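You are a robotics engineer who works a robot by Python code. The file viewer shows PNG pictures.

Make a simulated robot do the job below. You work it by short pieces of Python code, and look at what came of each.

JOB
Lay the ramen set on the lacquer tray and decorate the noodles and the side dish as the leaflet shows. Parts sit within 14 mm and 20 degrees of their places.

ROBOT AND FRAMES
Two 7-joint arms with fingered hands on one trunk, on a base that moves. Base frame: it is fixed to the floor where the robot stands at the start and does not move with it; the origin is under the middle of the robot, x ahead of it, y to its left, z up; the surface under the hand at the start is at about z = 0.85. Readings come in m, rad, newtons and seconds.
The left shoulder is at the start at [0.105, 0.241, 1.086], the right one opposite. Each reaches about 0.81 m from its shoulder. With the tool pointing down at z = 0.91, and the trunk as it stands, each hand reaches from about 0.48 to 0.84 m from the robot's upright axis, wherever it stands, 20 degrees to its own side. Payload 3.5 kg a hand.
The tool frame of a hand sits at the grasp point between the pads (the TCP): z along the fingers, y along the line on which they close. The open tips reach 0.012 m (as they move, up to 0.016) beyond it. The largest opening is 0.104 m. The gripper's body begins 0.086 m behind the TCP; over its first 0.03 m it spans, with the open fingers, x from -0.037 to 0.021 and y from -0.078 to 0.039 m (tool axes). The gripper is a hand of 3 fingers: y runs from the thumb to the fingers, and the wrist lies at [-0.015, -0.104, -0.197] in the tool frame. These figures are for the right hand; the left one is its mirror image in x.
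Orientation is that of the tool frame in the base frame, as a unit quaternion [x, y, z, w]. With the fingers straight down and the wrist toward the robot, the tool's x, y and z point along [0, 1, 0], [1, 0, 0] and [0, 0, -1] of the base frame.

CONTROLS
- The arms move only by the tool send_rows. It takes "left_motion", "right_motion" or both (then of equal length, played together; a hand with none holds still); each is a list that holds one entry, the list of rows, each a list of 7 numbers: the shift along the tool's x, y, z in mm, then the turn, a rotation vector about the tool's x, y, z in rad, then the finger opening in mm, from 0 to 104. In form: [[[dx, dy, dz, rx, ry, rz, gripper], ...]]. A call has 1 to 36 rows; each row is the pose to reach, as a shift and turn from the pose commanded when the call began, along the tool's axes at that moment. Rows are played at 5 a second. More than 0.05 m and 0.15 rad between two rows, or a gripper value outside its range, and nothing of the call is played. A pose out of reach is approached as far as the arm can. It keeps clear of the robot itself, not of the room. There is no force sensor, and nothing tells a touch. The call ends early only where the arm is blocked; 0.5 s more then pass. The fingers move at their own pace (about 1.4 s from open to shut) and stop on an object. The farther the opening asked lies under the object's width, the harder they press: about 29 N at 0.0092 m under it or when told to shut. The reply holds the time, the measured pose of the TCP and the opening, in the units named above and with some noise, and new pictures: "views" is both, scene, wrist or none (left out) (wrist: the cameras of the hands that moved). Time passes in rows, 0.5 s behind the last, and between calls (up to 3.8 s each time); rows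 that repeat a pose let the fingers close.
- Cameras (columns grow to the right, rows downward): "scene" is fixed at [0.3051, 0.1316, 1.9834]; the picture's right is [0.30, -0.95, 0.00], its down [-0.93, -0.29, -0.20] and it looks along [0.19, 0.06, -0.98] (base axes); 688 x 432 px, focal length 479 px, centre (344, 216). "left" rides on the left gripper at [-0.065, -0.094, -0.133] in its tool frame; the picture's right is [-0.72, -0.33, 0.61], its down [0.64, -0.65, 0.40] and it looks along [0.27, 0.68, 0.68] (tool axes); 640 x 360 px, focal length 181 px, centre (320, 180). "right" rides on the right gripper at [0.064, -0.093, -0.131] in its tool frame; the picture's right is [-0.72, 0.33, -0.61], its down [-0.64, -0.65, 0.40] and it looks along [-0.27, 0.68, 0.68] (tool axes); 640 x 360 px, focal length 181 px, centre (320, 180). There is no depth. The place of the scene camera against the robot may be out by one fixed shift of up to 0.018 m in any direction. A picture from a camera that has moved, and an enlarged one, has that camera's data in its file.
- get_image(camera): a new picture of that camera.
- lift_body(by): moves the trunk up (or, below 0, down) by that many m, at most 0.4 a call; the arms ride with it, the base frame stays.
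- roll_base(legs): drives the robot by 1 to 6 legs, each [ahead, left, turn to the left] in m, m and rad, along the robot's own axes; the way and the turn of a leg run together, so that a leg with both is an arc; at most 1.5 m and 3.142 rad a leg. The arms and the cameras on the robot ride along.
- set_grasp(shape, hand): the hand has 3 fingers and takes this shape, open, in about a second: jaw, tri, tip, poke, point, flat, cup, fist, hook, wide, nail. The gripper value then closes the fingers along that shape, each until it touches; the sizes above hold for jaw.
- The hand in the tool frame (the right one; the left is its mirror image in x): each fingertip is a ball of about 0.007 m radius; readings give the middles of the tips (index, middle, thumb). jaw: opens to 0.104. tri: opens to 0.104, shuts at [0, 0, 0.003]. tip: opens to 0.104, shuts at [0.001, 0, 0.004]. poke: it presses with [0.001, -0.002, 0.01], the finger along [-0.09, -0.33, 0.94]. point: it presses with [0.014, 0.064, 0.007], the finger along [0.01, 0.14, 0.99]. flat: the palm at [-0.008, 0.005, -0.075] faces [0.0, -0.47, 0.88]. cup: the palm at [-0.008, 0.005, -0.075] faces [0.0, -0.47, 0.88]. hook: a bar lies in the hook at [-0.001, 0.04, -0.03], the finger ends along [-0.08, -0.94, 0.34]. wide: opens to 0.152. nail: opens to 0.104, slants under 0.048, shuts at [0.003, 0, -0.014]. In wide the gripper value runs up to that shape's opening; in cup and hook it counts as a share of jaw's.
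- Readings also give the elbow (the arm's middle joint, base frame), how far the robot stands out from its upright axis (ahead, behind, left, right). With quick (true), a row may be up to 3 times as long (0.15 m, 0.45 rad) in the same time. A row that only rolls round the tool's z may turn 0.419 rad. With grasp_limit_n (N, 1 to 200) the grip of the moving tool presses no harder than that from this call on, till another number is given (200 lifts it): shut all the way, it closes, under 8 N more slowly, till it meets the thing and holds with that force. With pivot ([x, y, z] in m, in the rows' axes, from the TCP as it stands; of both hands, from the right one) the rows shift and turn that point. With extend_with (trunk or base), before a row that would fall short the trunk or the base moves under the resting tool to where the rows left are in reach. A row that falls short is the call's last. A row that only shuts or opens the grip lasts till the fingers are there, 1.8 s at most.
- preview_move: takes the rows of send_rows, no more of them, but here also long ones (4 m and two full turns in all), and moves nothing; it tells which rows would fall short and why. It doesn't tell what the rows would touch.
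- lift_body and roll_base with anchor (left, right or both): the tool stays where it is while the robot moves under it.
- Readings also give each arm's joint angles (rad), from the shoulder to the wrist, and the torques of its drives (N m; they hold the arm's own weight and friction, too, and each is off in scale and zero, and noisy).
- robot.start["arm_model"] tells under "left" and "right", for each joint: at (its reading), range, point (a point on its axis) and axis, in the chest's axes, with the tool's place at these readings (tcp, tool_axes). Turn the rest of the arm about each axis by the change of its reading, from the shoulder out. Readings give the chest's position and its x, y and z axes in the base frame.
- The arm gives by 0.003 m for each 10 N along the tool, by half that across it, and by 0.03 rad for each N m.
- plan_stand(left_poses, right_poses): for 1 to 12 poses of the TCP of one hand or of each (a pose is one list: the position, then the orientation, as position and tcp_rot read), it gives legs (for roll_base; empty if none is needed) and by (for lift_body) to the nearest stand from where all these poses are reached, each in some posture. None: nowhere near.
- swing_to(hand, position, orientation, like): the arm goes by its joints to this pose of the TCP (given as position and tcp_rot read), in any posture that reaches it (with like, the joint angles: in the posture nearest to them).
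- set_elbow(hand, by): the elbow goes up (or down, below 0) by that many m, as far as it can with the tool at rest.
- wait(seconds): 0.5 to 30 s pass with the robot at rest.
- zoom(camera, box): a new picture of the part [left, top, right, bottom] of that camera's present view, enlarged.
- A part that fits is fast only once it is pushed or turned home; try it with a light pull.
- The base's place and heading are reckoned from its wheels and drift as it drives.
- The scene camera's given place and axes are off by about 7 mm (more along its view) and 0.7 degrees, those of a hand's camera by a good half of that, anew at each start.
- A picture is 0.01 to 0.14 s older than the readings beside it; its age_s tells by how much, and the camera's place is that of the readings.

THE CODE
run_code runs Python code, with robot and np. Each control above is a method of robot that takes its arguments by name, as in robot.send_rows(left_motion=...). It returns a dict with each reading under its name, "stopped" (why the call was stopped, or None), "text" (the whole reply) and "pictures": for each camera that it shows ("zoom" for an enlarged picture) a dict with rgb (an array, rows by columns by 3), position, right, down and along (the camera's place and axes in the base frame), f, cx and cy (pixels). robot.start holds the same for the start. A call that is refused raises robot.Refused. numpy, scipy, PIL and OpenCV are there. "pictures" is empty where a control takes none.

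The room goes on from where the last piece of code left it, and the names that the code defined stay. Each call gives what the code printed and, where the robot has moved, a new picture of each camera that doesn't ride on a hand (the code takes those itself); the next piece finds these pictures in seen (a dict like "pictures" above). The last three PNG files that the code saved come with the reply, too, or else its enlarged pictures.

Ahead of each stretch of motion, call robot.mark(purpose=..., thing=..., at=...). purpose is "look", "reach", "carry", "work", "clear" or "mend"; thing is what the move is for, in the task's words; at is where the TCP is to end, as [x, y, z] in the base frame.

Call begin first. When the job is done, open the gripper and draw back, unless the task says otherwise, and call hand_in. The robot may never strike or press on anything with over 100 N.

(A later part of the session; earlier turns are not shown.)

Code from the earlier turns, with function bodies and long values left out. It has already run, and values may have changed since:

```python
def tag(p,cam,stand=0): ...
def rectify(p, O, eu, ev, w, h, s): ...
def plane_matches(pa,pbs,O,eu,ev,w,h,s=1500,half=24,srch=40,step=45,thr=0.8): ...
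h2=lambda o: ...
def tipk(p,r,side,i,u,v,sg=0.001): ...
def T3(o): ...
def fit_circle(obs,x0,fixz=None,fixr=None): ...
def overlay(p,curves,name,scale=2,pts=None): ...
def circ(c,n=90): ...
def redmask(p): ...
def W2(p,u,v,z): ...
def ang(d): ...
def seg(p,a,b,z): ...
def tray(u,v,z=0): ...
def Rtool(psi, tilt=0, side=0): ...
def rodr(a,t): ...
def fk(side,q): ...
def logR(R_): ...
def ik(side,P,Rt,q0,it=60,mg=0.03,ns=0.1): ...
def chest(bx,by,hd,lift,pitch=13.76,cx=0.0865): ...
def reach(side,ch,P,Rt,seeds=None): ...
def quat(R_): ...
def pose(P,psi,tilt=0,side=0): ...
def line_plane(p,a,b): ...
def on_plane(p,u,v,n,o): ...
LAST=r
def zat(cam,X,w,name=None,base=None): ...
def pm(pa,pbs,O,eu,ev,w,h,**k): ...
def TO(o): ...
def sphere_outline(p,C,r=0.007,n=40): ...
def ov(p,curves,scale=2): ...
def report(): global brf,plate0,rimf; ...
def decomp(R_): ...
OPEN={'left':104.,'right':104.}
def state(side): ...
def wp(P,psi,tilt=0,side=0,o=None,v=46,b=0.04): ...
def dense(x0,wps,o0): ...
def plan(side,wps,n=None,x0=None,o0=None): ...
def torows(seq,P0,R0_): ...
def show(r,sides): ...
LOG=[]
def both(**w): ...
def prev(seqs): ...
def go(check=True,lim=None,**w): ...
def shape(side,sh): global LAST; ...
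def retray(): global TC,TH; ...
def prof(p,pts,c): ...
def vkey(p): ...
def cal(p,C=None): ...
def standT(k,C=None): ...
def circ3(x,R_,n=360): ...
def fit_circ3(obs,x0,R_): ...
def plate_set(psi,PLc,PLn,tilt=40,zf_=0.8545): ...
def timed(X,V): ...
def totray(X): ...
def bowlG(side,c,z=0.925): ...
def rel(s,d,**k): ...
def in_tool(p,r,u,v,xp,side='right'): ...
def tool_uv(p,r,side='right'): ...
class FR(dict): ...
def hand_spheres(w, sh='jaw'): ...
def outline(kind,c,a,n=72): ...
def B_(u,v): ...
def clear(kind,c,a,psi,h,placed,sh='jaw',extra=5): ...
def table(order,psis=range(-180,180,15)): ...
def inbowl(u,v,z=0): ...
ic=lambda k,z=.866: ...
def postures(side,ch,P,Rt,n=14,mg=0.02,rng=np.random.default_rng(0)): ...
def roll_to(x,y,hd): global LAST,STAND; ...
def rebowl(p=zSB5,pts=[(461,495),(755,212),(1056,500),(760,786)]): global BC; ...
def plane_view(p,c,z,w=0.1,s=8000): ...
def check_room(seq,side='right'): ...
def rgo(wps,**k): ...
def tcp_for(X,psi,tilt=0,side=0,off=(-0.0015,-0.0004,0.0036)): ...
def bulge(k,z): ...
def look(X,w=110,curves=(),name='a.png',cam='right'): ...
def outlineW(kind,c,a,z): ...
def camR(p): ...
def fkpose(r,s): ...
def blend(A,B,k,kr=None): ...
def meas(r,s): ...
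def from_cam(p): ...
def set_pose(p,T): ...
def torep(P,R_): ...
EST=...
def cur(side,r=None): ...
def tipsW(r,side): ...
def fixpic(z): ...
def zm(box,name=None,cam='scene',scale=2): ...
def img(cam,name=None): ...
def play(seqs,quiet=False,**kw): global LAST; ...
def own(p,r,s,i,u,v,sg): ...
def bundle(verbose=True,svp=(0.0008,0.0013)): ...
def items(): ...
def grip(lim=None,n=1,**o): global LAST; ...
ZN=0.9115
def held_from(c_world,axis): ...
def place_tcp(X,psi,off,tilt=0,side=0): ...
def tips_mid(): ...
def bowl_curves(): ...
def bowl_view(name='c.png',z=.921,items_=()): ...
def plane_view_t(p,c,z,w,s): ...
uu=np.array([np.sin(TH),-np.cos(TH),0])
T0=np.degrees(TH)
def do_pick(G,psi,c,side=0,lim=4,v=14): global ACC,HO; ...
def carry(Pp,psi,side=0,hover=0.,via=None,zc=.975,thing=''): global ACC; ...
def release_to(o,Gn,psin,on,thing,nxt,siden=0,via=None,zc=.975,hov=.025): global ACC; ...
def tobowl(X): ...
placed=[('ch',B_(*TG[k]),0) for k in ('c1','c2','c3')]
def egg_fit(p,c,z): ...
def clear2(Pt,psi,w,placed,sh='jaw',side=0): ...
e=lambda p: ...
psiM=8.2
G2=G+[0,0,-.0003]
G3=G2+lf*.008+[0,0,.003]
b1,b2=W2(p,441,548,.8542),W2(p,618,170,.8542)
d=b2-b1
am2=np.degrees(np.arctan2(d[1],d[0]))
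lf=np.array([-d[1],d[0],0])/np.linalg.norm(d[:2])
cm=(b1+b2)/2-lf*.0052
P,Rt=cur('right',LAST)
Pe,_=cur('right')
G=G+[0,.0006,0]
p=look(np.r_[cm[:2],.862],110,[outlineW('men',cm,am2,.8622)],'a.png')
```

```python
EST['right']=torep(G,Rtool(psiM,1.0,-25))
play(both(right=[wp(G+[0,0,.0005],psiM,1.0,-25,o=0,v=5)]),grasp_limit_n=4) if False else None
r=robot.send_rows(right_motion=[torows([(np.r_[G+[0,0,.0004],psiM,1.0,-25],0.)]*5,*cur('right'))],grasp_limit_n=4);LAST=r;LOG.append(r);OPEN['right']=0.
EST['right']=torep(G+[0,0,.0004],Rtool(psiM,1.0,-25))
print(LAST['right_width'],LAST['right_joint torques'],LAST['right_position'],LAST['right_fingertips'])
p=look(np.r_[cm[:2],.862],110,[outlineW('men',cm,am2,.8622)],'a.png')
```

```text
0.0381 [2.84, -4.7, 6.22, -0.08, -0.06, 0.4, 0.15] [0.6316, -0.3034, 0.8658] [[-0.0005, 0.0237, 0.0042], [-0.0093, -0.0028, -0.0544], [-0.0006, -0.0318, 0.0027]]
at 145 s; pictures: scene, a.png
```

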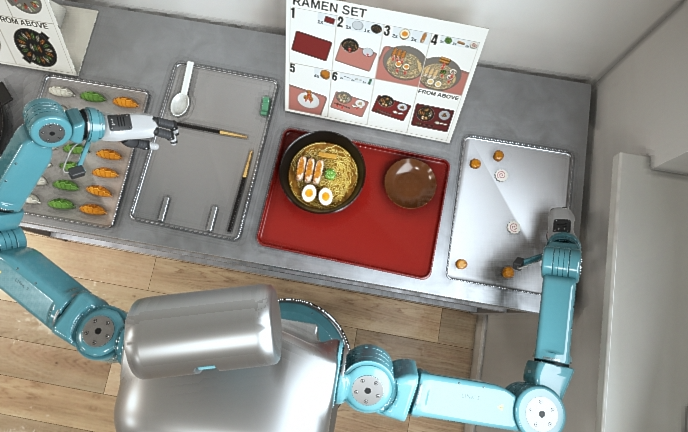

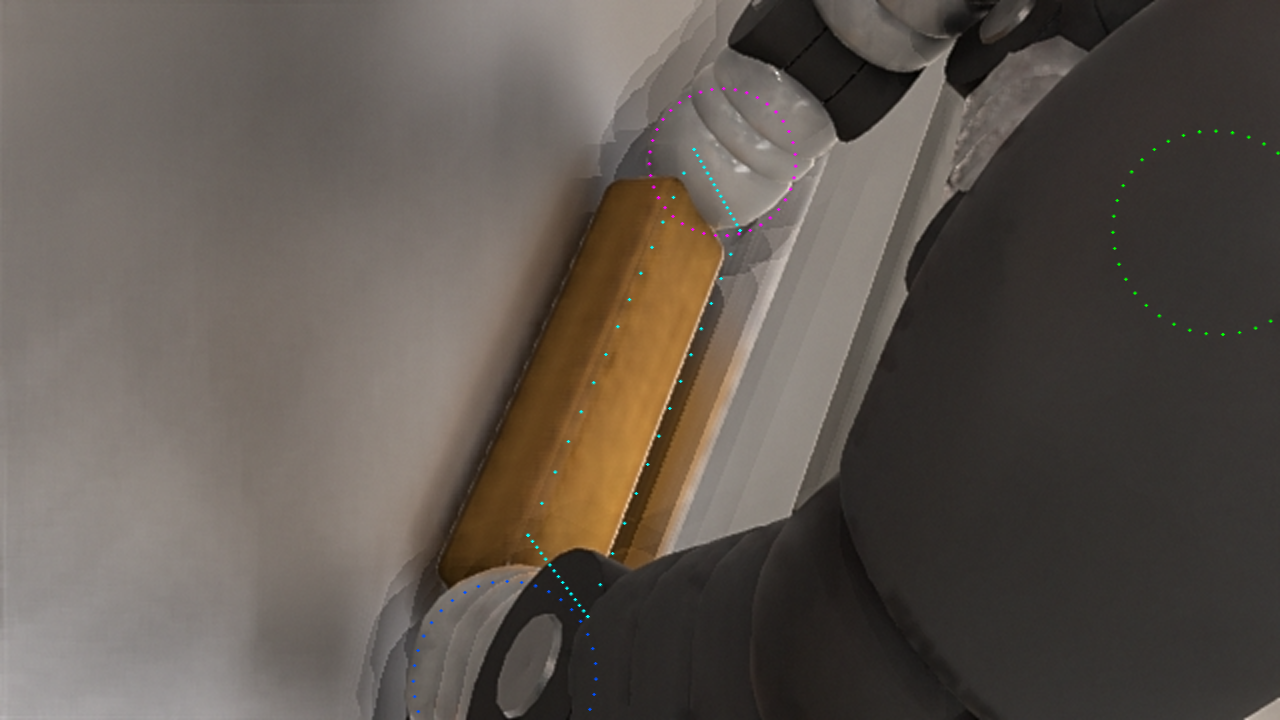

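```python
psiP=T0+90;Pp=tcp_for(inbowl(-1,63.4,ZN+.008),psiP,0,-25,off=(0.0,0,0.0036))
robot.mark(purpose='carry',thing='second bamboo shoot',at=[float(a) for a in Pp]);s0=state('right');ACC=14.
rgo([wp(s0[:3]+[0,0.001,.012],*s0[3:],v=6,b=.004),wp(s0[:3]+[0,0.012,.035],*s0[3:],v=14)])
print(LAST['right_width'],LAST['right_fingertips'],LAST['right_joint torques'])
P,Rt=cur('right',LAST);tw=tipsW(LAST,'right');c=(tw[0]+tw[2])/2
p=look(c,110,[outlineW('men',c-lf*.001,am2,c[2]+.001)],'a.png')
```

```text
room (sill/wall, leaflet, lowest): {'wrist': (np.float64(0.029), np.float64(1.0), np.float64(0.999)), 'cam': (np.float64(0.109), np.float64(1.0), np.float64(0.93)), 'knuckle': (np.float64(0.044), np.float64(1.0), np.float64(0.889)), 'palm': (np.float64(0.022), np.float64(1.0), np.float64(0.931))}
5 rows: every row is in reach
right fingertips at the last pose, as now bent (base frame): [[0.656, -0.289, 0.897], [0.626, -0.277, 0.953], [0.602, -0.298, 0.897]]
  off mm [-0.1 -0.9  0.6] mrad [-1. -4.  2.]
right at [  0.6358  -0.2875   0.9004   8.2441   1.0858 -25.0371] w 0.039 elbow [0.2353, -0.2443, 1.063] q [2.175, 1.71, -1.852, 1.7, 1.117, -0.97, -0.04]
t 146.7 chest [0.1546, 0.2911, 1.0815] stopped None []
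0.039 [[-0.0002, 0.0246, 0.0043], [-0.0093, -0.0028, -0.0544], [-0.0016, -0.0292, 0.003]] [3.9, -6.31, 7.25, 0.0, -0.12, 0.4, 0.16]
at 147 s; pictures: scene, a.png
```

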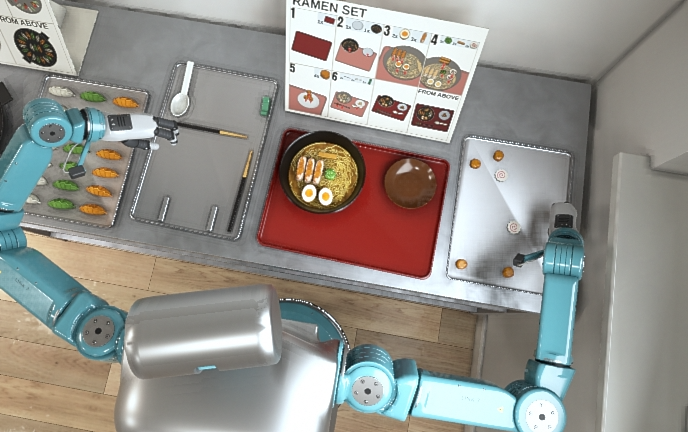

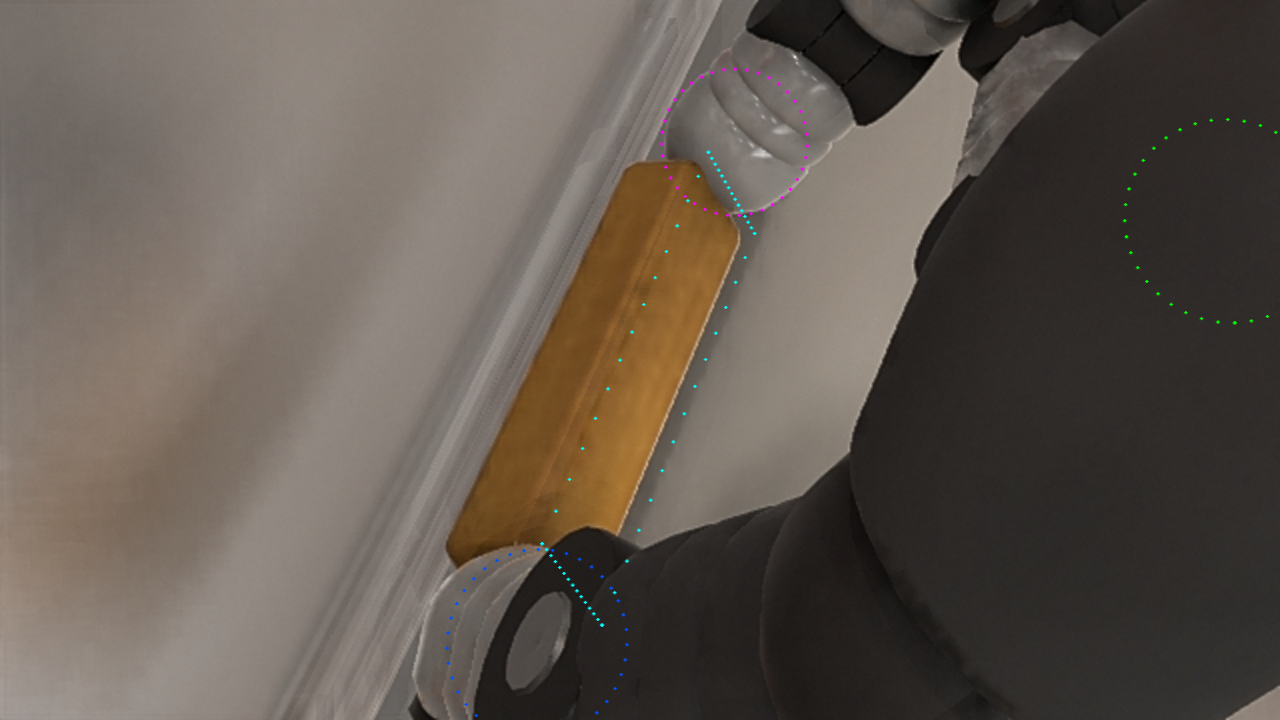

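```python
HO=Rt.T@(c+lf*.0008+[0,0,-.0082]-P);print(HO)
psiP=T0+90-(am2-psiM)
Pp=place_tcp(inbowl(-1,63.0,ZN),psiP,HO,1.0,-25);print(Pp,clear2(Pp,psiP,49,placed,'tip',-25))
robot.mark(purpose='carry',thing='second bamboo shoot',at=[float(a) for a in Pp]);ACC=16.
w=[wp([0.638,-0.22,.965],14,1,-25,b=.05),wp([0.65,0.04,.985],58,1,-25,b=.1),wp([Pp[0],Pp[1],.975],psiP,1,-25,b=.025),wp(Pp+[0,0,.010],psiP,1,-25,v=20)]
rgo(w)
print(LAST['right_width'],LAST['right_fingertips'],LAST["right joints allow a turn about the tool's z of"])
X=inbowl(-1,63,ZN+.01)
p=look(X,130,[outlineW('men',X,T0+90,ZN+.019),outlineW('men',inbowl(-0.5,47.8,0),T0+92,ZN+.009)],'a.png')
```

```text
[ 0.0038 -0.0022  0.011 ]
[0.6527 0.2804 0.9231] [ 3.4 15.9 15.2 25.4 70.4 71.  35.2  4.5]
room (sill/wall, leaflet, lowest): {'wrist': (np.float64(0.045), np.float64(0.224), np.float64(1.036)), 'cam': (np.float64(0.117), np.float64(0.244), np.float64(0.966)), 'knuckle': (np.float64(0.05), np.float64(0.137), np.float64(0.926)), 'palm': (np.float64(0.028), np.float64(0.168), np.float64(0.968))}
17 rows: every row is in reach
right fingertips at the last pose, as now bent (base frame): [[0.651, 0.302, 0.929], [0.637, 0.272, 0.985], [0.655, 0.247, 0.929]]
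  off mm [ 1.5  0.7 -0.5] mrad [-3.  4.  1.]
right at [  0.6533   0.2807   0.9329  94.3228   0.9378 -24.8973] w 0.0381 elbow [0.4696, -0.0874, 1.1321] q [2.049, 0.719, -1.74, 1.826, 1.651, -0.742, -0.527]
t 150.6 chest [0.1562, 0.2922, 1.0821] stopped None []
0.0381 [[-0.0006, 0.0233, 0.0031], [-0.0084, -0.003, -0.0523], [-0.001, -0.0307, 0.0033]] [2.967, -2.793]
at 151 s; pictures: scene, a.png
```

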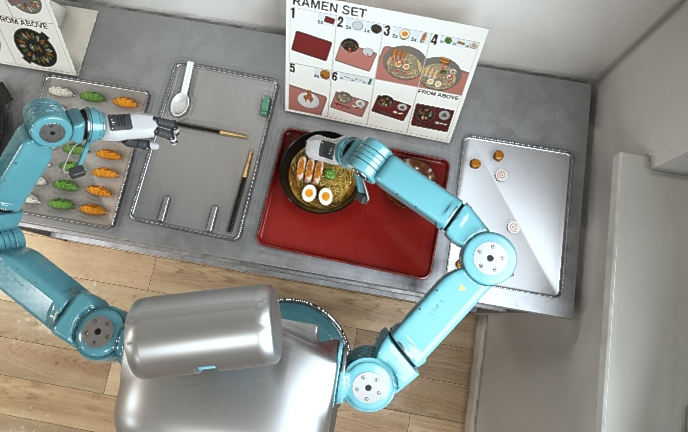

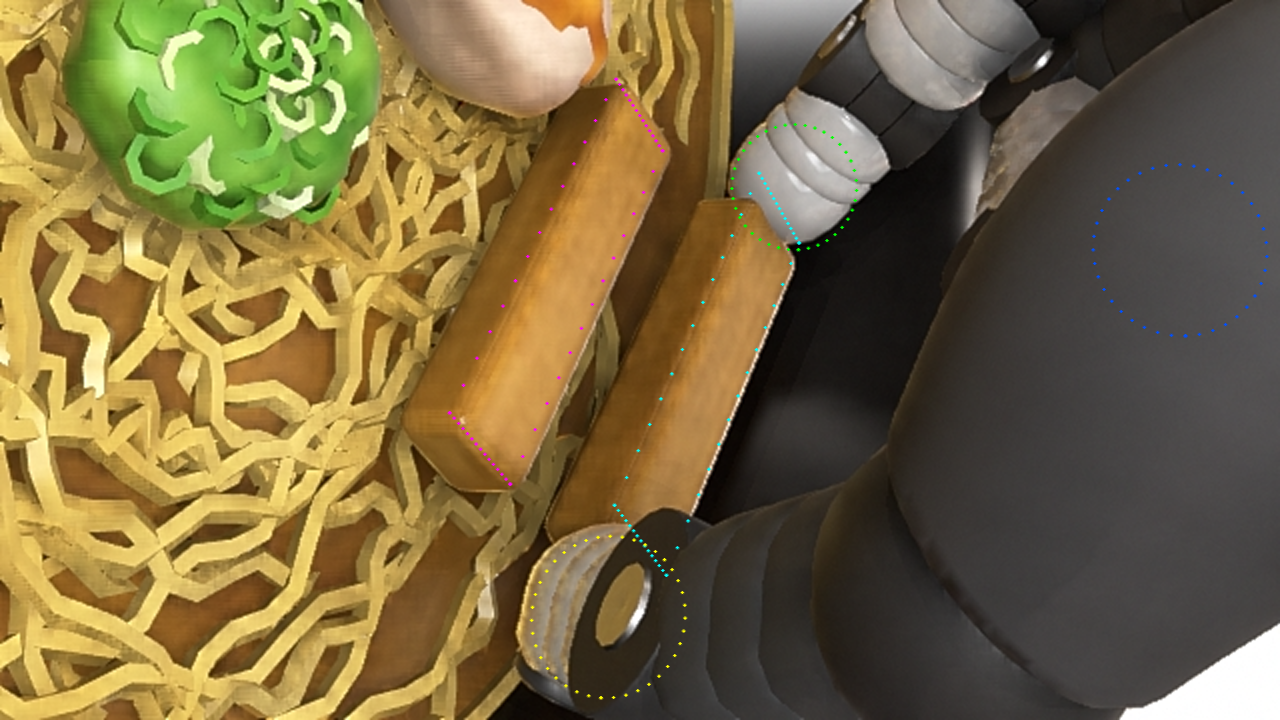

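```python
Pp=Pp-uu*.002+[0,0,.0004]
ACC=16.;play(both(right=[wp(Pp,psiP,1,-25,v=7)]));print(LAST['right_width'],LAST['right_joint torques'],LAST['right_fingertips'])
s0=state('right');robot.mark(purpose='clear',thing='second bamboo shoot',at=[float(a) for a in s0[:3]+[0,0,.05]]);grip(right=51)
X=inbowl(-1,63,ZN+.005)
p=look(X,130,[outlineW('men',X,T0+90,ZN+.009),outlineW('men',inbowl(-0.5,47.8,0),T0+92,ZN+.009)],'a.png')
placed.append(('men',B_(-1,63),90))
cn=np.array([0.6148,-0.1968,0]);psiN=-57
G=tcp_for(np.r_[cn[:2],.8622],psiN,1,0,off=(-0.0005,-0.0005,0.0036))
w=[wp([s0[0]-.006,s0[1],.978],*s0[3:],v=20,b=.018),wp([0.64,0.04,.98],20,1,-12,o=40,b=.1),wp(G+[0,0.01,.065],psiN,1,0,b=.03),wp(G+[0,0,.02],psiN,1,0,v=20)]
sq=both(right=w);check_room(sq['right']);print(prev(sq))
```

```text
off mm [ 0.7 -0.4  1.9] mrad [-5.  2. -1.]
right at [  0.6528   0.2823   0.9242  94.2956   0.8919 -24.9573] w 0.0381 elbow [0.471, -0.0843, 1.1247] q [2.037, 0.716, -1.747, 1.829, 1.625, -0.73, -0.513]
t 151.5 chest [0.1557, 0.292, 1.0822] stopped None []
0.0381 [9.4, -1.41, 5.42, -0.61, 0.08, 0.27, 0.21] [[-0.0006, 0.0233, 0.0031], [-0.0084, -0.003, -0.0523], [-0.003, -0.031, 0.0027]]
right w 0.0521 tips [[-0.0005, 0.0332, 0.0033], [-0.01, -0.0042, -0.0487], [-0.0012, -0.034, 0.003]] off [ 0.1 -0.   0.9] t 153.1
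room (sill/wall, leaflet, lowest): {'wrist': (np.float64(0.156), np.float64(0.224), np.float64(1.028)), 'cam': (np.float64(0.209), np.float64(0.229), np.float64(0.989)), 'knuckle': (np.float64(0.072), np.float64(0.137), np.float64(0.911)), 'palm': (np.float64(0.106), np.float64(0.168), np.float64(0.955))}
25 rows: every row is in reach
right fingertips at the last pose, as now bent (base frame): [[0.63, -0.227, 0.88], [0.602, -0.201, 0.932], [0.592, -0.173, 0.88]]
True
at 153 s; pictures: scene, a.png
```

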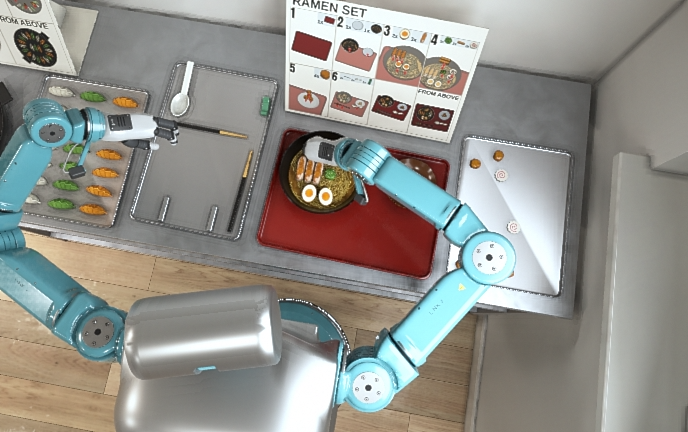

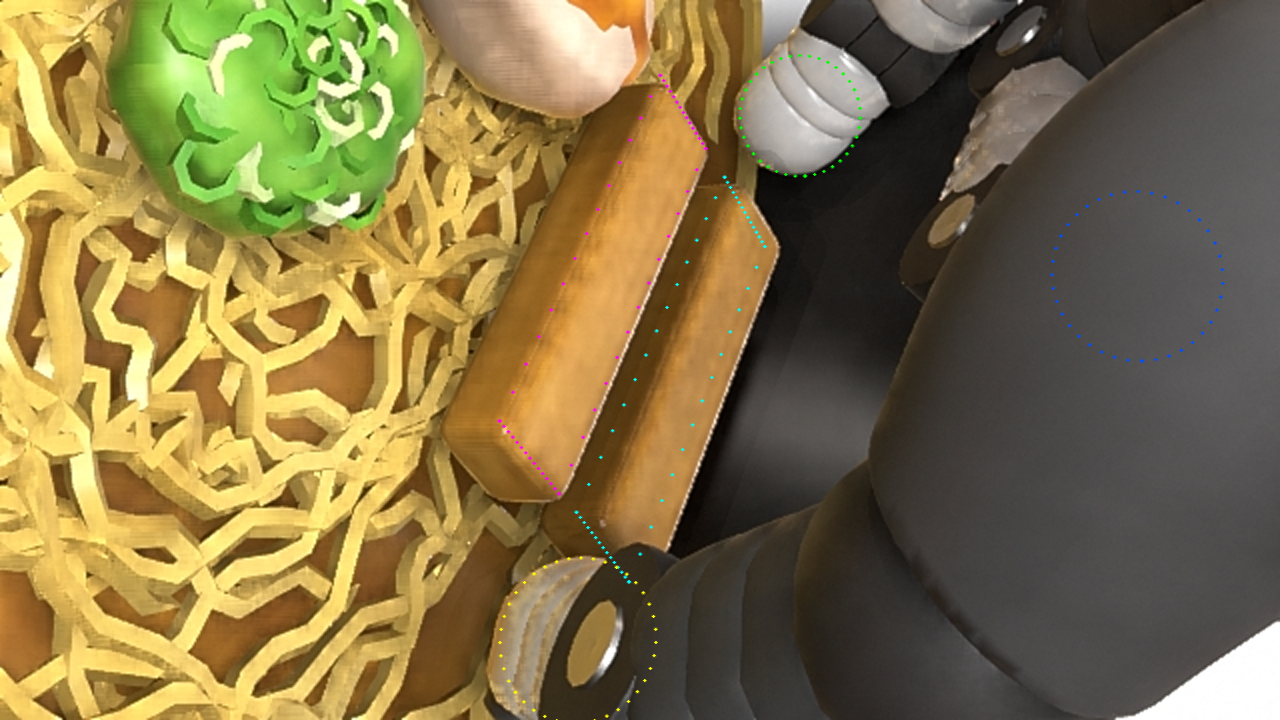

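```python
placed[-1]=('men',B_(-0.5,65),90)
robot.mark(purpose='reach',thing='naruto slice',at=[float(a) for a in G]);ACC=20.
play(sq)
print(LAST['right_fingertips'],LAST['right_joint torques'])
p=look(np.r_[cn[:2],.862],110,[outlineW('nar',cn,0,.862),outlineW('nar',cn,0,.8535)],'a.png')
bowl_view('c.png',.921,['m1','m2','n1','n2'])
```

```text
off mm [ 0.2 -0.  -3.6] mrad [ 5. -1.  3.]
right at [  0.6155  -0.1969   0.8844 -56.9319   0.9147   0.0942] w 0.0394 elbow [0.2852, -0.2343, 1.0831] q [2.068, 1.529, -1.84, 1.927, 0.915, -1.524, 1.55]
t 158.6 chest [0.1535, 0.2923, 1.0856] stopped None []
[[0.0001, 0.0268, 0.0041], [-0.0086, -0.0041, -0.0474], [-0.0001, -0.0281, 0.0036]] [5.57, -2.7, 6.94, -0.02, -0.46, -0.03, 0.09]
at 159 s; pictures: scene, a.png, c.png
```

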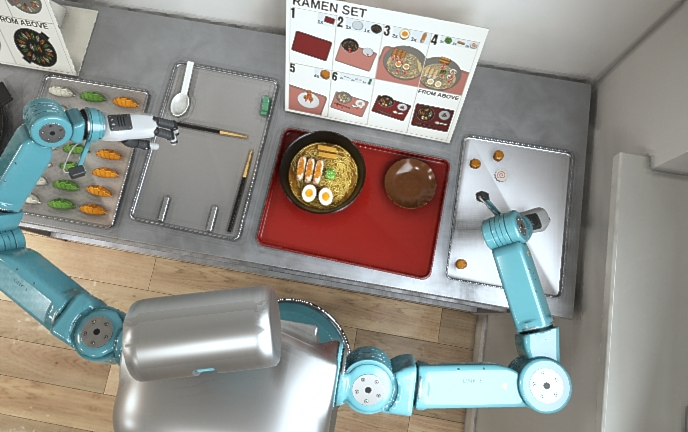

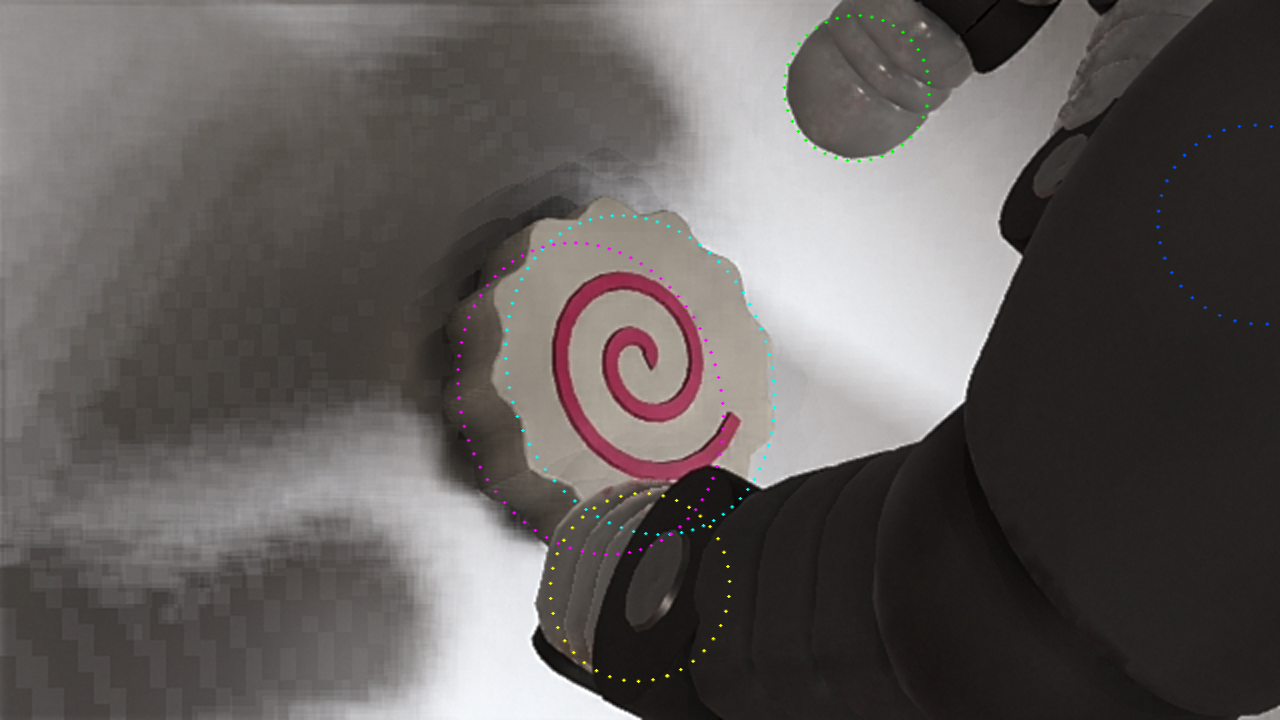

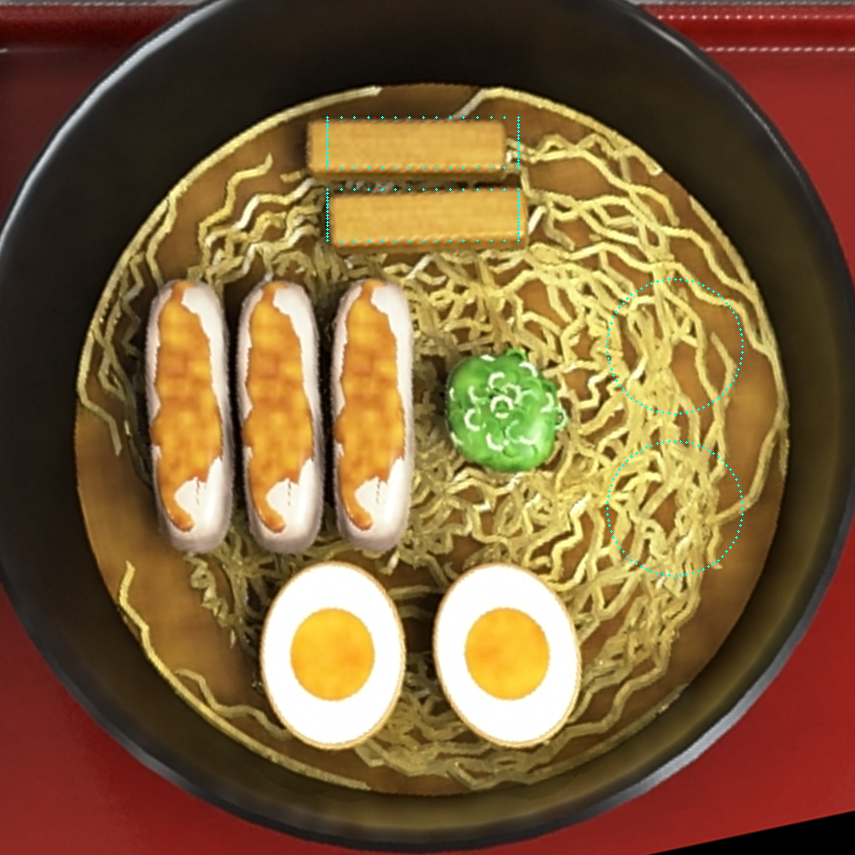

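```python
Gh=G+[0,0,.02];EST['right']=blend(torep(Gh,Rtool(psiN,1,0)),meas(LAST,'right'),0.1)
Pr,_=cur('right',LAST);Pe,_=cur('right');dz=Pe-Pr
rim=[(603,197),(677,211),(736,264),(771,345),(773,420),(492,380),(495,297),(535,222),(528,468)]
Wp=np.array([W2(p,u,v,.862-dz[2])+dz for u,v in rim]);A=np.c_[2*Wp[:,:2],np.ones(len(Wp))];s=np.linalg.lstsq(A,(Wp[:,:2]**2).sum(1),rcond=None)[0];print('with est',s[:2],np.sqrt(s[2]+s[0]**2+s[1]**2))
Wr=np.array([W2(p,u,v,.862) for u,v in rim]);A=np.c_[2*Wr[:,:2],np.ones(len(Wr))];s2=np.linalg.lstsq(A,(Wr[:,:2]**2).sum(1),rcond=None)[0];print('raw',s2[:2],np.sqrt(s2[2]+s2[0]**2+s2[1]**2))
e=W2(p,733,417,.862)[:2]-s2[:2];print('spiral end',np.degrees(np.arctan2(e[1],e[0])))
```

```text
with est [ 0.6159 -0.1983] 0.016405690664688687
raw [ 0.6159 -0.1965] 0.016098454510103152
spiral end -139.69338221597448
at 159 s; pictures: none, as the robot has not moved
```

```python
def low_pick(G,psi,tilt=0,side=0,lim=4,n=4,v=10):
    global ACC,LAST
    ACC=18.;play(both(right=[wp(G,psi,tilt,side,v=v)]));print(' torques',LAST['right_joint torques'],LAST['right_position'])
    EST['right']=blend(torep(G,Rtool(psi,tilt,side)),meas(LAST,'right'),0.05)
    grip(right=0,lim=lim,n=n);print(' torques',LAST['right_joint torques'])
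cn=np.array([0.6156,-0.1971,0])
G=tcp_for(np.r_[cn[:2],.8615],psiN,0,0,off=(-0.0005,-0.0012,0.0036));print(G)
robot.mark(purpose='reach',thing='naruto slice',at=[float(a) for a in G])
low_pick(G,psiN,n=2)
p=look(np.r_[cn[:2],.862],110,[outlineW('nar',cn,0,.862)],'a.png')
```

```text
[ 0.6167 -0.1978  0.8651]
  off mm [ 0.9 -0.2  0.4] mrad [ 2. -3.  4.]
right at [  0.6171  -0.1979   0.8653 -56.9158   0.0067   0.0777] w 0.04 elbow [0.2907, -0.2361, 1.0824] q [2.03, 1.518, -1.854, 1.899, 0.913, -1.477, 1.566]
t 159.6 chest [0.1531, 0.2925, 1.0857] stopped None []
 torques [3.75, -2.31, 4.41, -0.14, 0.27, 0.24, 0.06] [0.614, -0.2025, 0.8656]
right w 0.0248 tips [[-0.0014, 0.0234, 0.0048], [-0.0086, -0.0041, -0.0474], [-0.0003, -0.0209, 0.0033]] off [3.3 0.2 1.2] t 160.5
 torques [2.77, -2.41, 3.57, 0.55, 0.52, -0.1, 0.06]
at 161 s; pictures: scene, a.png
```

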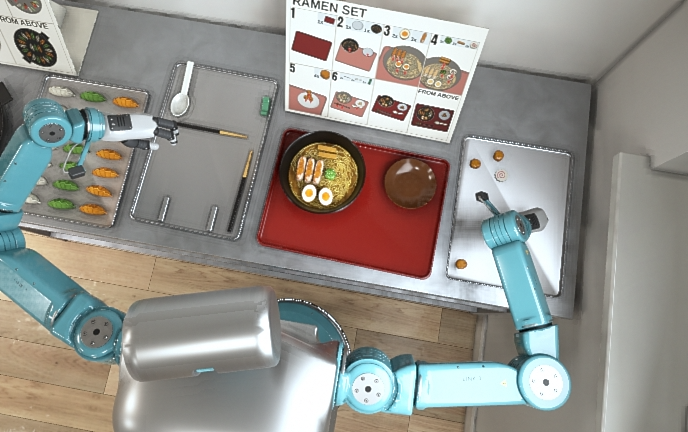

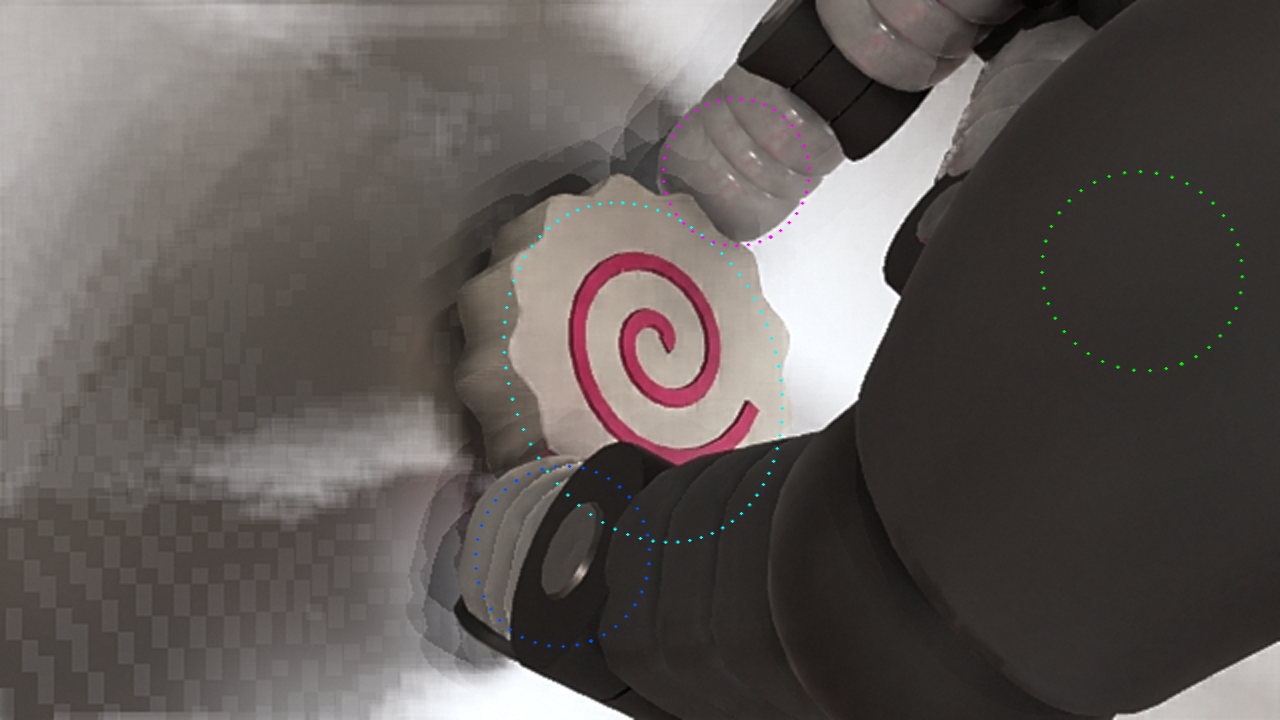

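```python
def gap():
    t=np.array(LAST['right_fingertips']);return (t[0,1]-t[2,1]-.014)*1000
psiP=14.7;HO=np.array([-0.0005,-0.0005,0.0115])
Pp=place_tcp(inbowl(54,-18,ZN),psiP,HO)+[0,0,.0006];print(Pp,clear2(Pp,psiP,31,placed,'tip'),clear2(Pp,psiP,39,placed,'tip'))
robot.mark(purpose='carry',thing='naruto slice',at=[float(a) for a in Pp]);s0=state('right');ACC=14.
rgo([wp(s0[:3]+[0,0,.012],*s0[3:],v=6,b=.004),wp(s0[:3]+[0,0.004,.035],*s0[3:],v=14)])
print(gap(),LAST['right_width'],LAST['right_fingertips'])
P,Rt=cur('right',LAST);c=P+Rt@HO
p=look(c+[0,0,.008],110,[outlineW('nar',c,0,c[2]+.0085)],'b.png')
if gap()>26.5:
    ACC=16.
    rgo([wp([0.612,-0.13,.965],-50,0,0,b=.05),wp([0.61,0.06,.98],-15,0,0,b=.1),wp([Pp[0],Pp[1],.975],psiP,0,0,b=.025),wp(Pp+[0,0,.010],psiP,0,0,v=20)])
    print(gap(),LAST['right_fingertips'])
    X=inbowl(54,-18,ZN+.01)
    p=look(X,130,[outlineW('nar',X,0,ZN+.0185)],'a.png')
```

```text
[0.5783 0.2175 0.9236] [ 5.9 81.9 62.1 42.5 55.3 15.4 12.3 34.3 47.8] [ 3.3 81.4 61.5 41.9 55.6 15.7 12.5 31.2 44.4]
room (sill/wall, leaflet, lowest): {'wrist': (np.float64(0.152), np.float64(1.0), np.float64(1.013)), 'cam': (np.float64(0.206), np.float64(1.0), np.float64(0.974)), 'knuckle': (np.float64(0.074), np.float64(1.0), np.float64(0.894)), 'palm': (np.float64(0.104), np.float64(1.0), np.float64(0.939))}
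5 rows: every row is in reach
right fingertips at the last pose, as now bent (base frame): [[0.625, -0.217, 0.893], [0.604, -0.199, 0.945], [0.602, -0.18, 0.895]]
  off mm [ 0.2  0.8 -2.2] mrad [6. 2. 1.]
right at [  0.6169  -0.1938   0.8992 -56.9278  -0.0738   0.1089] w 0.0277 elbow [0.2866, -0.2334, 1.0864] q [2.07, 1.517, -1.787, 1.911, 0.955, -1.566, 1.517]
t 161.9 chest [0.1536, 0.2923, 1.0856] stopped None []
27.700000000000003 0.0277 [[-0.0004, 0.0208, 0.004], [-0.0092, -0.0034, -0.0555], [-0.0003, -0.0209, 0.0033]]
room (sill/wall, leaflet, lowest): {'wrist': (np.float64(0.161), np.float64(0.319), np.float64(1.049)), 'cam': (np.float64(0.215), np.float64(0.231), np.float64(1.01)), 'knuckle': (np.float64(0.077), np.float64(0.158), np.float64(0.929)), 'palm': (np.float64(0.11), np.float64(0.234), np.float64(0.974))}
14 rows: every row is in reach
right fingertips at the last pose, as now bent (base frame): [[0.597, 0.219, 0.928], [0.575, 0.205, 0.987], [0.557, 0.209, 0.929]]
  off mm [-0.1  0.8 -1.8] mrad [ 2.  4. -4.]
right at [ 0.5782  0.2179  0.9329 14.6174 -0.0722  0.0703] w 0.0277 elbow [0.4528, -0.106, 1.1345] q [2.059, 0.787, -1.662, 2.25, 1.124, -1.393, 1.408]
t 165.2 chest [0.1532, 0.2919, 1.0863] stopped None []
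27.700000000000003 [[-0.0004, 0.0208, 0.004], [-0.0092, -0.0034, -0.0555], [-0.0003, -0.0209, 0.0033]]
at 165 s; pictures: scene, b.png, a.png
```

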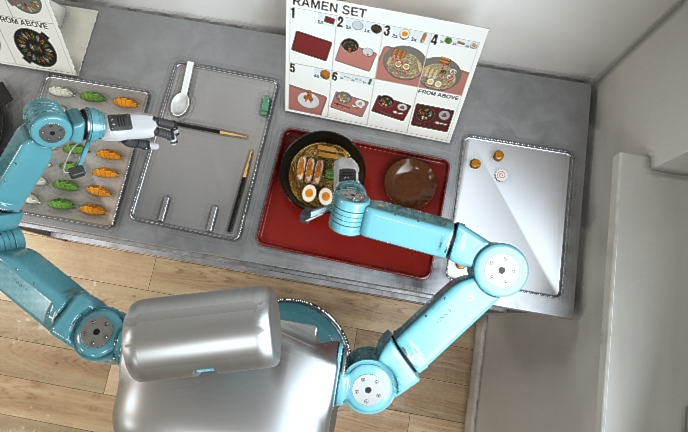

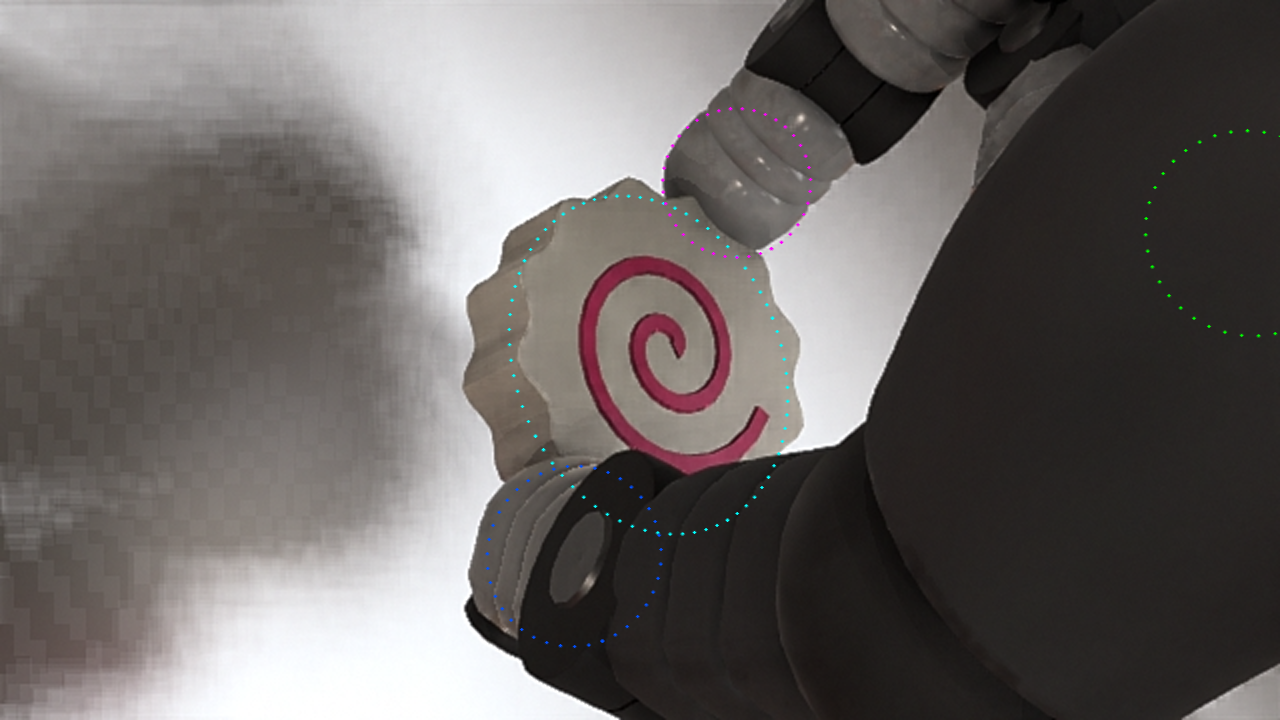

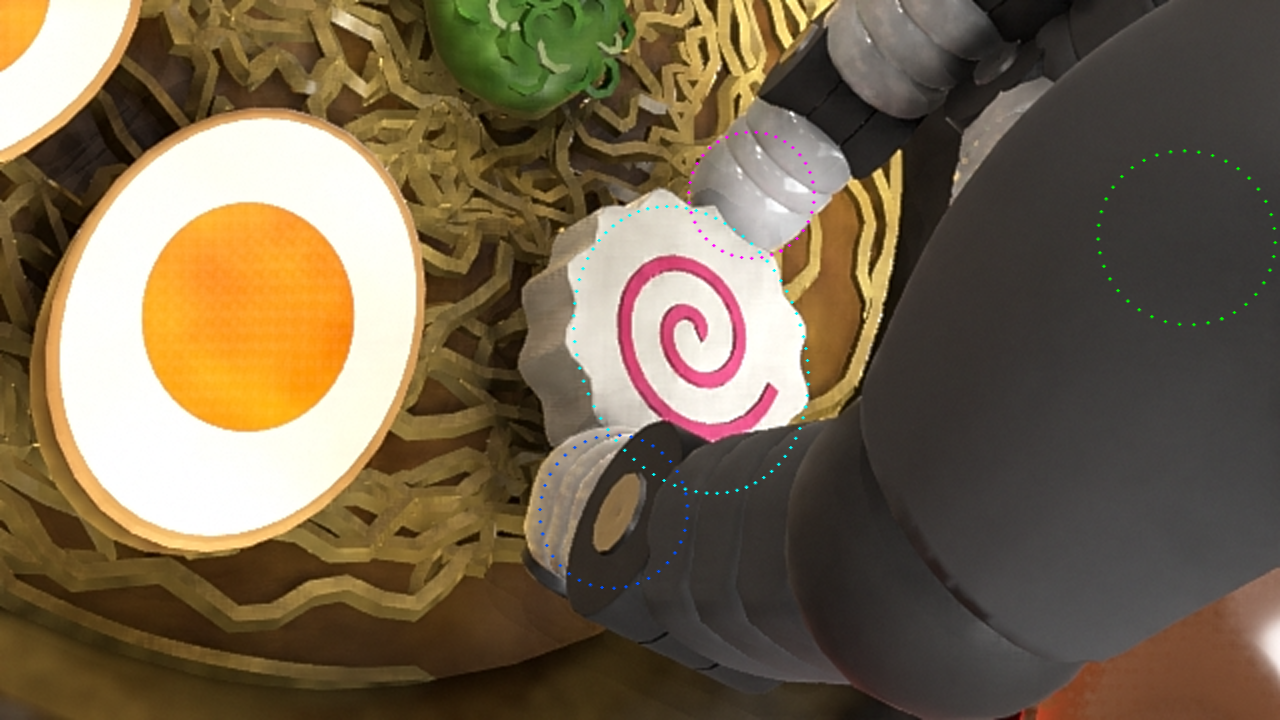

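```python
ACC=16.;play(both(right=[wp(Pp+[0,0,.0004],psiP,0,0,v=7)]));print(LAST['right_width'],LAST['right_joint torques'])
s0=state('right');robot.mark(purpose='clear',thing='naruto slice',at=[float(a) for a in s0[:3]+[0,0,.05]]);grip(right=38)
placed.append(('nar',B_(54,-18),0))
cn=np.array([0.7318,-0.1388,0]);psiN=-87
G=tcp_for(np.r_[cn[:2],.8615],psiN,0,0,off=(-0.0005,-0.0005,0.0036))
robot.mark(purpose='reach',thing='second naruto slice',at=[float(a) for a in G]);ACC=20.
rgo([wp([s0[0],s0[1],.975],*s0[3:],v=20,b=.018),wp([0.65,0.05,.98],-30,0,0,o=41,b=.1),wp(G+[0,0.005,.065],psiN,0,0,b=.03),wp(G+[0,0,.02],psiN,0,0,v=16)])
print(LAST['right_fingertips'],LAST['right_joint torques'])
p=look(np.r_[cn[:2],.862],110,[outlineW('nar',cn,0,.862),outlineW('nar',cn,0,.8535)],'a.png')
bowl_view('c.png',.921,['m1','m2','n1','n2']);None
```

```text
off mm [2.2 0.9 1.2] mrad [-1. -4. -5.]
right at [ 0.5792  0.2179  0.9245 14.5919  0.0859 -0.0445] w 0.0279 elbow [0.4566, -0.1065, 1.1311] q [2.044, 0.789, -1.672, 2.255, 1.093, -1.391, 1.417]
t 166.1 chest [0.1529, 0.2919, 1.0864] stopped None []
0.0279 [7.94, -0.65, 4.25, -0.8, -0.19, -0.08, 0.11]
right w 0.0393 tips [[-0.0011, 0.0256, 0.0048], [-0.0092, -0.0034, -0.0555], [0.0004, -0.0271, 0.0025]] off [1.2 0.7 0.4] t 167.3
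room (sill/wall, leaflet, lowest): {'wrist': (np.float64(0.218), np.float64(0.12), np.float64(1.029)), 'cam': (np.float64(0.228), np.float64(0.041), np.float64(0.99)), 'knuckle': (np.float64(0.108), np.float64(0.123), np.float64(0.91)), 'palm': (np.float64(0.158), np.float64(0.142), np.float64(0.955))}
18 rows: every row is in reach
right fingertips at the last pose, as now bent (base frame): [[0.73, -0.17, 0.881], [0.72, -0.14, 0.94], [0.728, -0.117, 0.881]]
  off mm [ 0.4 -1.4 -0.2] mrad [-1. -0.  0.]
right at [  0.7325  -0.1398   0.885  -86.9974   0.0259   0.0061] w 0.0417 elbow [0.444, -0.1293, 1.1033] q [1.969, 0.885, -1.824, 1.19, 1.108, -1.716, 1.927]
t 171.3 chest [0.1542, 0.291, 1.0836] stopped None []
[[0.0003, 0.0284, 0.0045], [-0.0093, -0.005, -0.0471], [-0.0001, -0.0286, 0.0038]] [10.85, -1.81, 5.52, -0.98, -0.48, -0.17, 0.1]
at 171 s; pictures: scene, a.png, c.png
```

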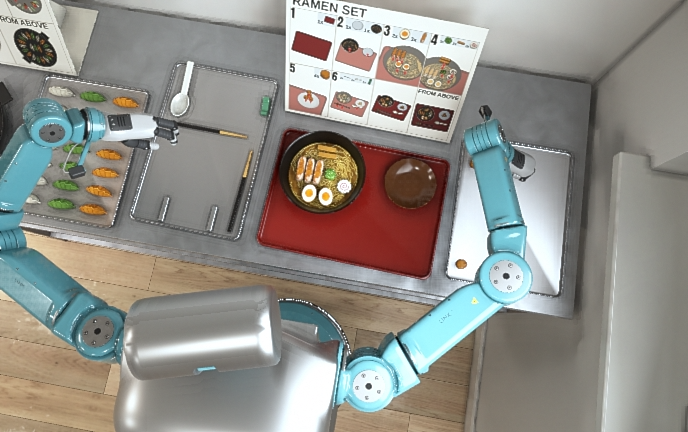

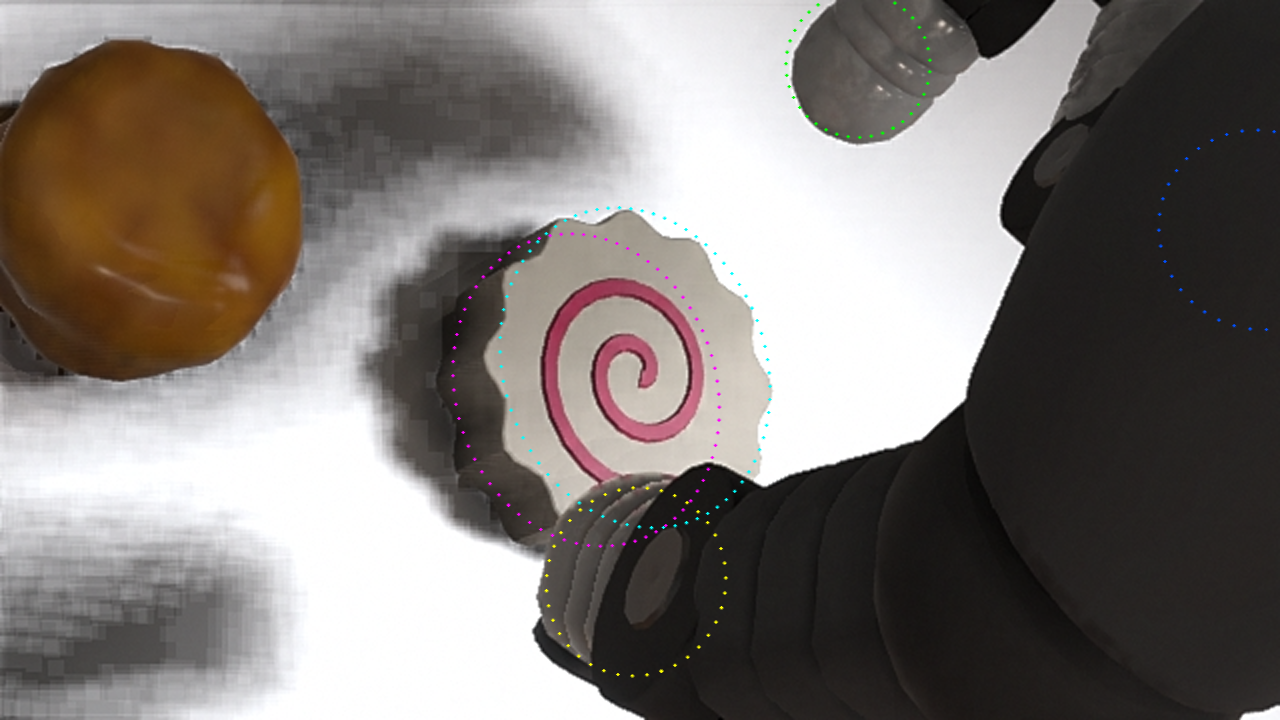

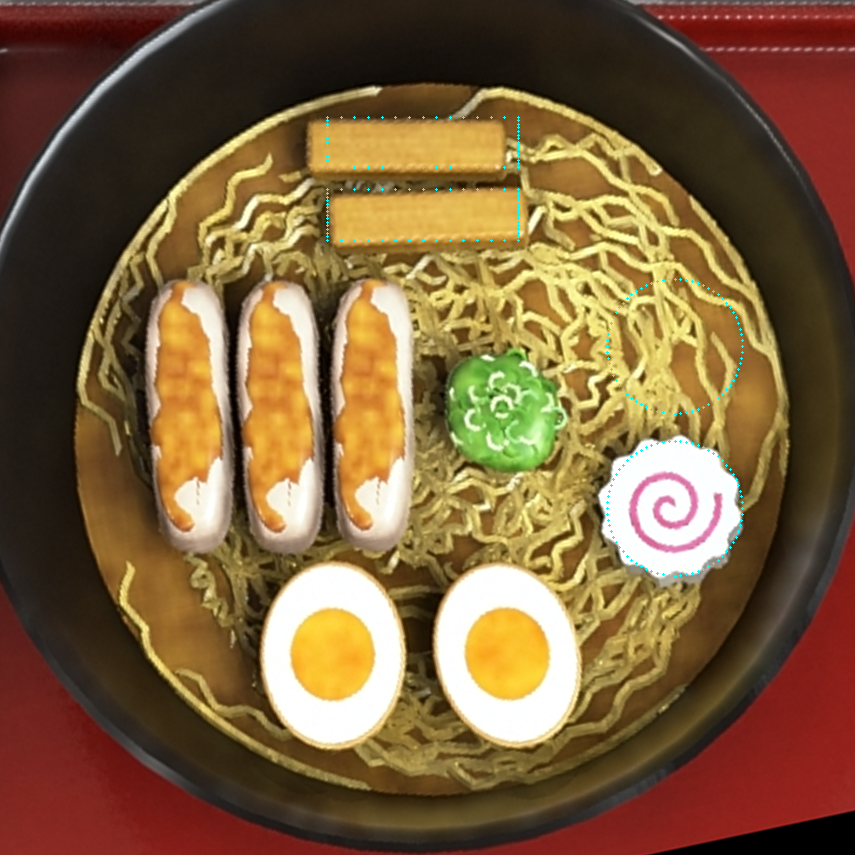

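```python
def circ(Wp):
    A=np.c_[2*Wp[:,:2],np.ones(len(Wp))];s=np.linalg.lstsq(A,(Wp[:,:2]**2).sum(1),rcond=None)[0];return s[:2],np.sqrt(s[2]+s[0]**2+s[1]**2)
rim=[(625,211),(697,242),(752,310),(771,388),(760,470),(484,356),(504,272),(558,219),(505,445)]
Pr,_=cur('right',LAST);Pe,_=cur('right');dz=Pe-Pr
c_,R_=circ(np.array([W2(p,u,v,.862) for u,v in rim]));print(c_,R_,dz)
placed[-1]=('nar',B_(54,-17.6),0)
for uv in [(54,18),(52,18),(51,19),(50,19)]:
    for ps in (50,55,59,64):
        Pp=place_tcp(inbowl(*uv,ZN),ps,HO)+[0,0,.001];print(uv,ps,clear2(Pp,ps,29,placed,'tip')[[0,6,7,8,9]],clear2(Pp,ps,36,placed,'tip')[[0,6,7,8,9]])
```

```text
[ 0.7318 -0.1375] 0.015895166157489177 [-0.0005  0.     -0.0005]
(54, 18) 50 [ 7.1 17.1  9.5 20.9  3.1] [ 4.9 18.1  6.6 18.   2.8]
(54, 18) 55 [ 5.9 14.9  9.5 22.   4.9] [ 3.5 15.7  6.4 19.3  4.9]
(54, 18) 59 [ 5.  13.2  9.8 23.1  6.4] [ 2.5 13.7  6.8 20.6  6.6]
(54, 18) 64 [ 3.9 11.  10.5 24.7  8.2] [ 1.3 11.3  7.7 22.4  8.8]
(52, 18) 50 [ 8.9 16.2  8.1 20.1  2. ] [ 6.7 17.2  5.1 17.3  1.4]
(52, 18) 55 [ 7.7 14.   8.1 21.4  3.8] [ 5.3 14.9  5.2 18.8  3.6]
(52, 18) 59 [ 6.8 12.3  8.6 22.6  5.3] [ 4.3 13.   5.7 20.1  5.3]
(52, 18) 64 [ 5.7 10.1  9.5 24.3  7.1] [ 3.1 10.5  6.9 22.   7.4]
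(51, 19) 50 [ 9.8 16.6  6.8 18.9  2.4] [ 7.6 17.7  3.9 16.2  1.6]
(51, 19) 55 [ 8.5 14.5  6.9 20.2  4.1] [ 6.2 15.4  4.  17.6  3.8]
(51, 19) 59 [ 7.6 12.7  7.3 21.4  5.6] [ 5.2 13.6  4.5 19.   5.5]
(51, 19) 64 [ 6.5 10.6  8.3 23.1  7.4] [ 4.  11.2  5.6 20.9  7.6]
(50, 19) 50 [10.7 16.1  6.1 18.6  1.9] [ 8.5 17.3  3.3 15.9  1. ]
(50, 19) 55 [ 9.4 14.1  6.3 19.9  3.7] [ 7.1 15.   3.4 17.4  3.1]
(50, 19) 59 [ 8.5 12.4  6.8 21.2  5.1] [ 6.1 13.2  4.  18.8  4.9]
(50, 19) 64 [ 7.4 10.2  7.8 22.9  6.9] [ 4.9 10.9  5.2 20.7  7. ]
at 171 s; pictures: none, as the robot has not moved
```

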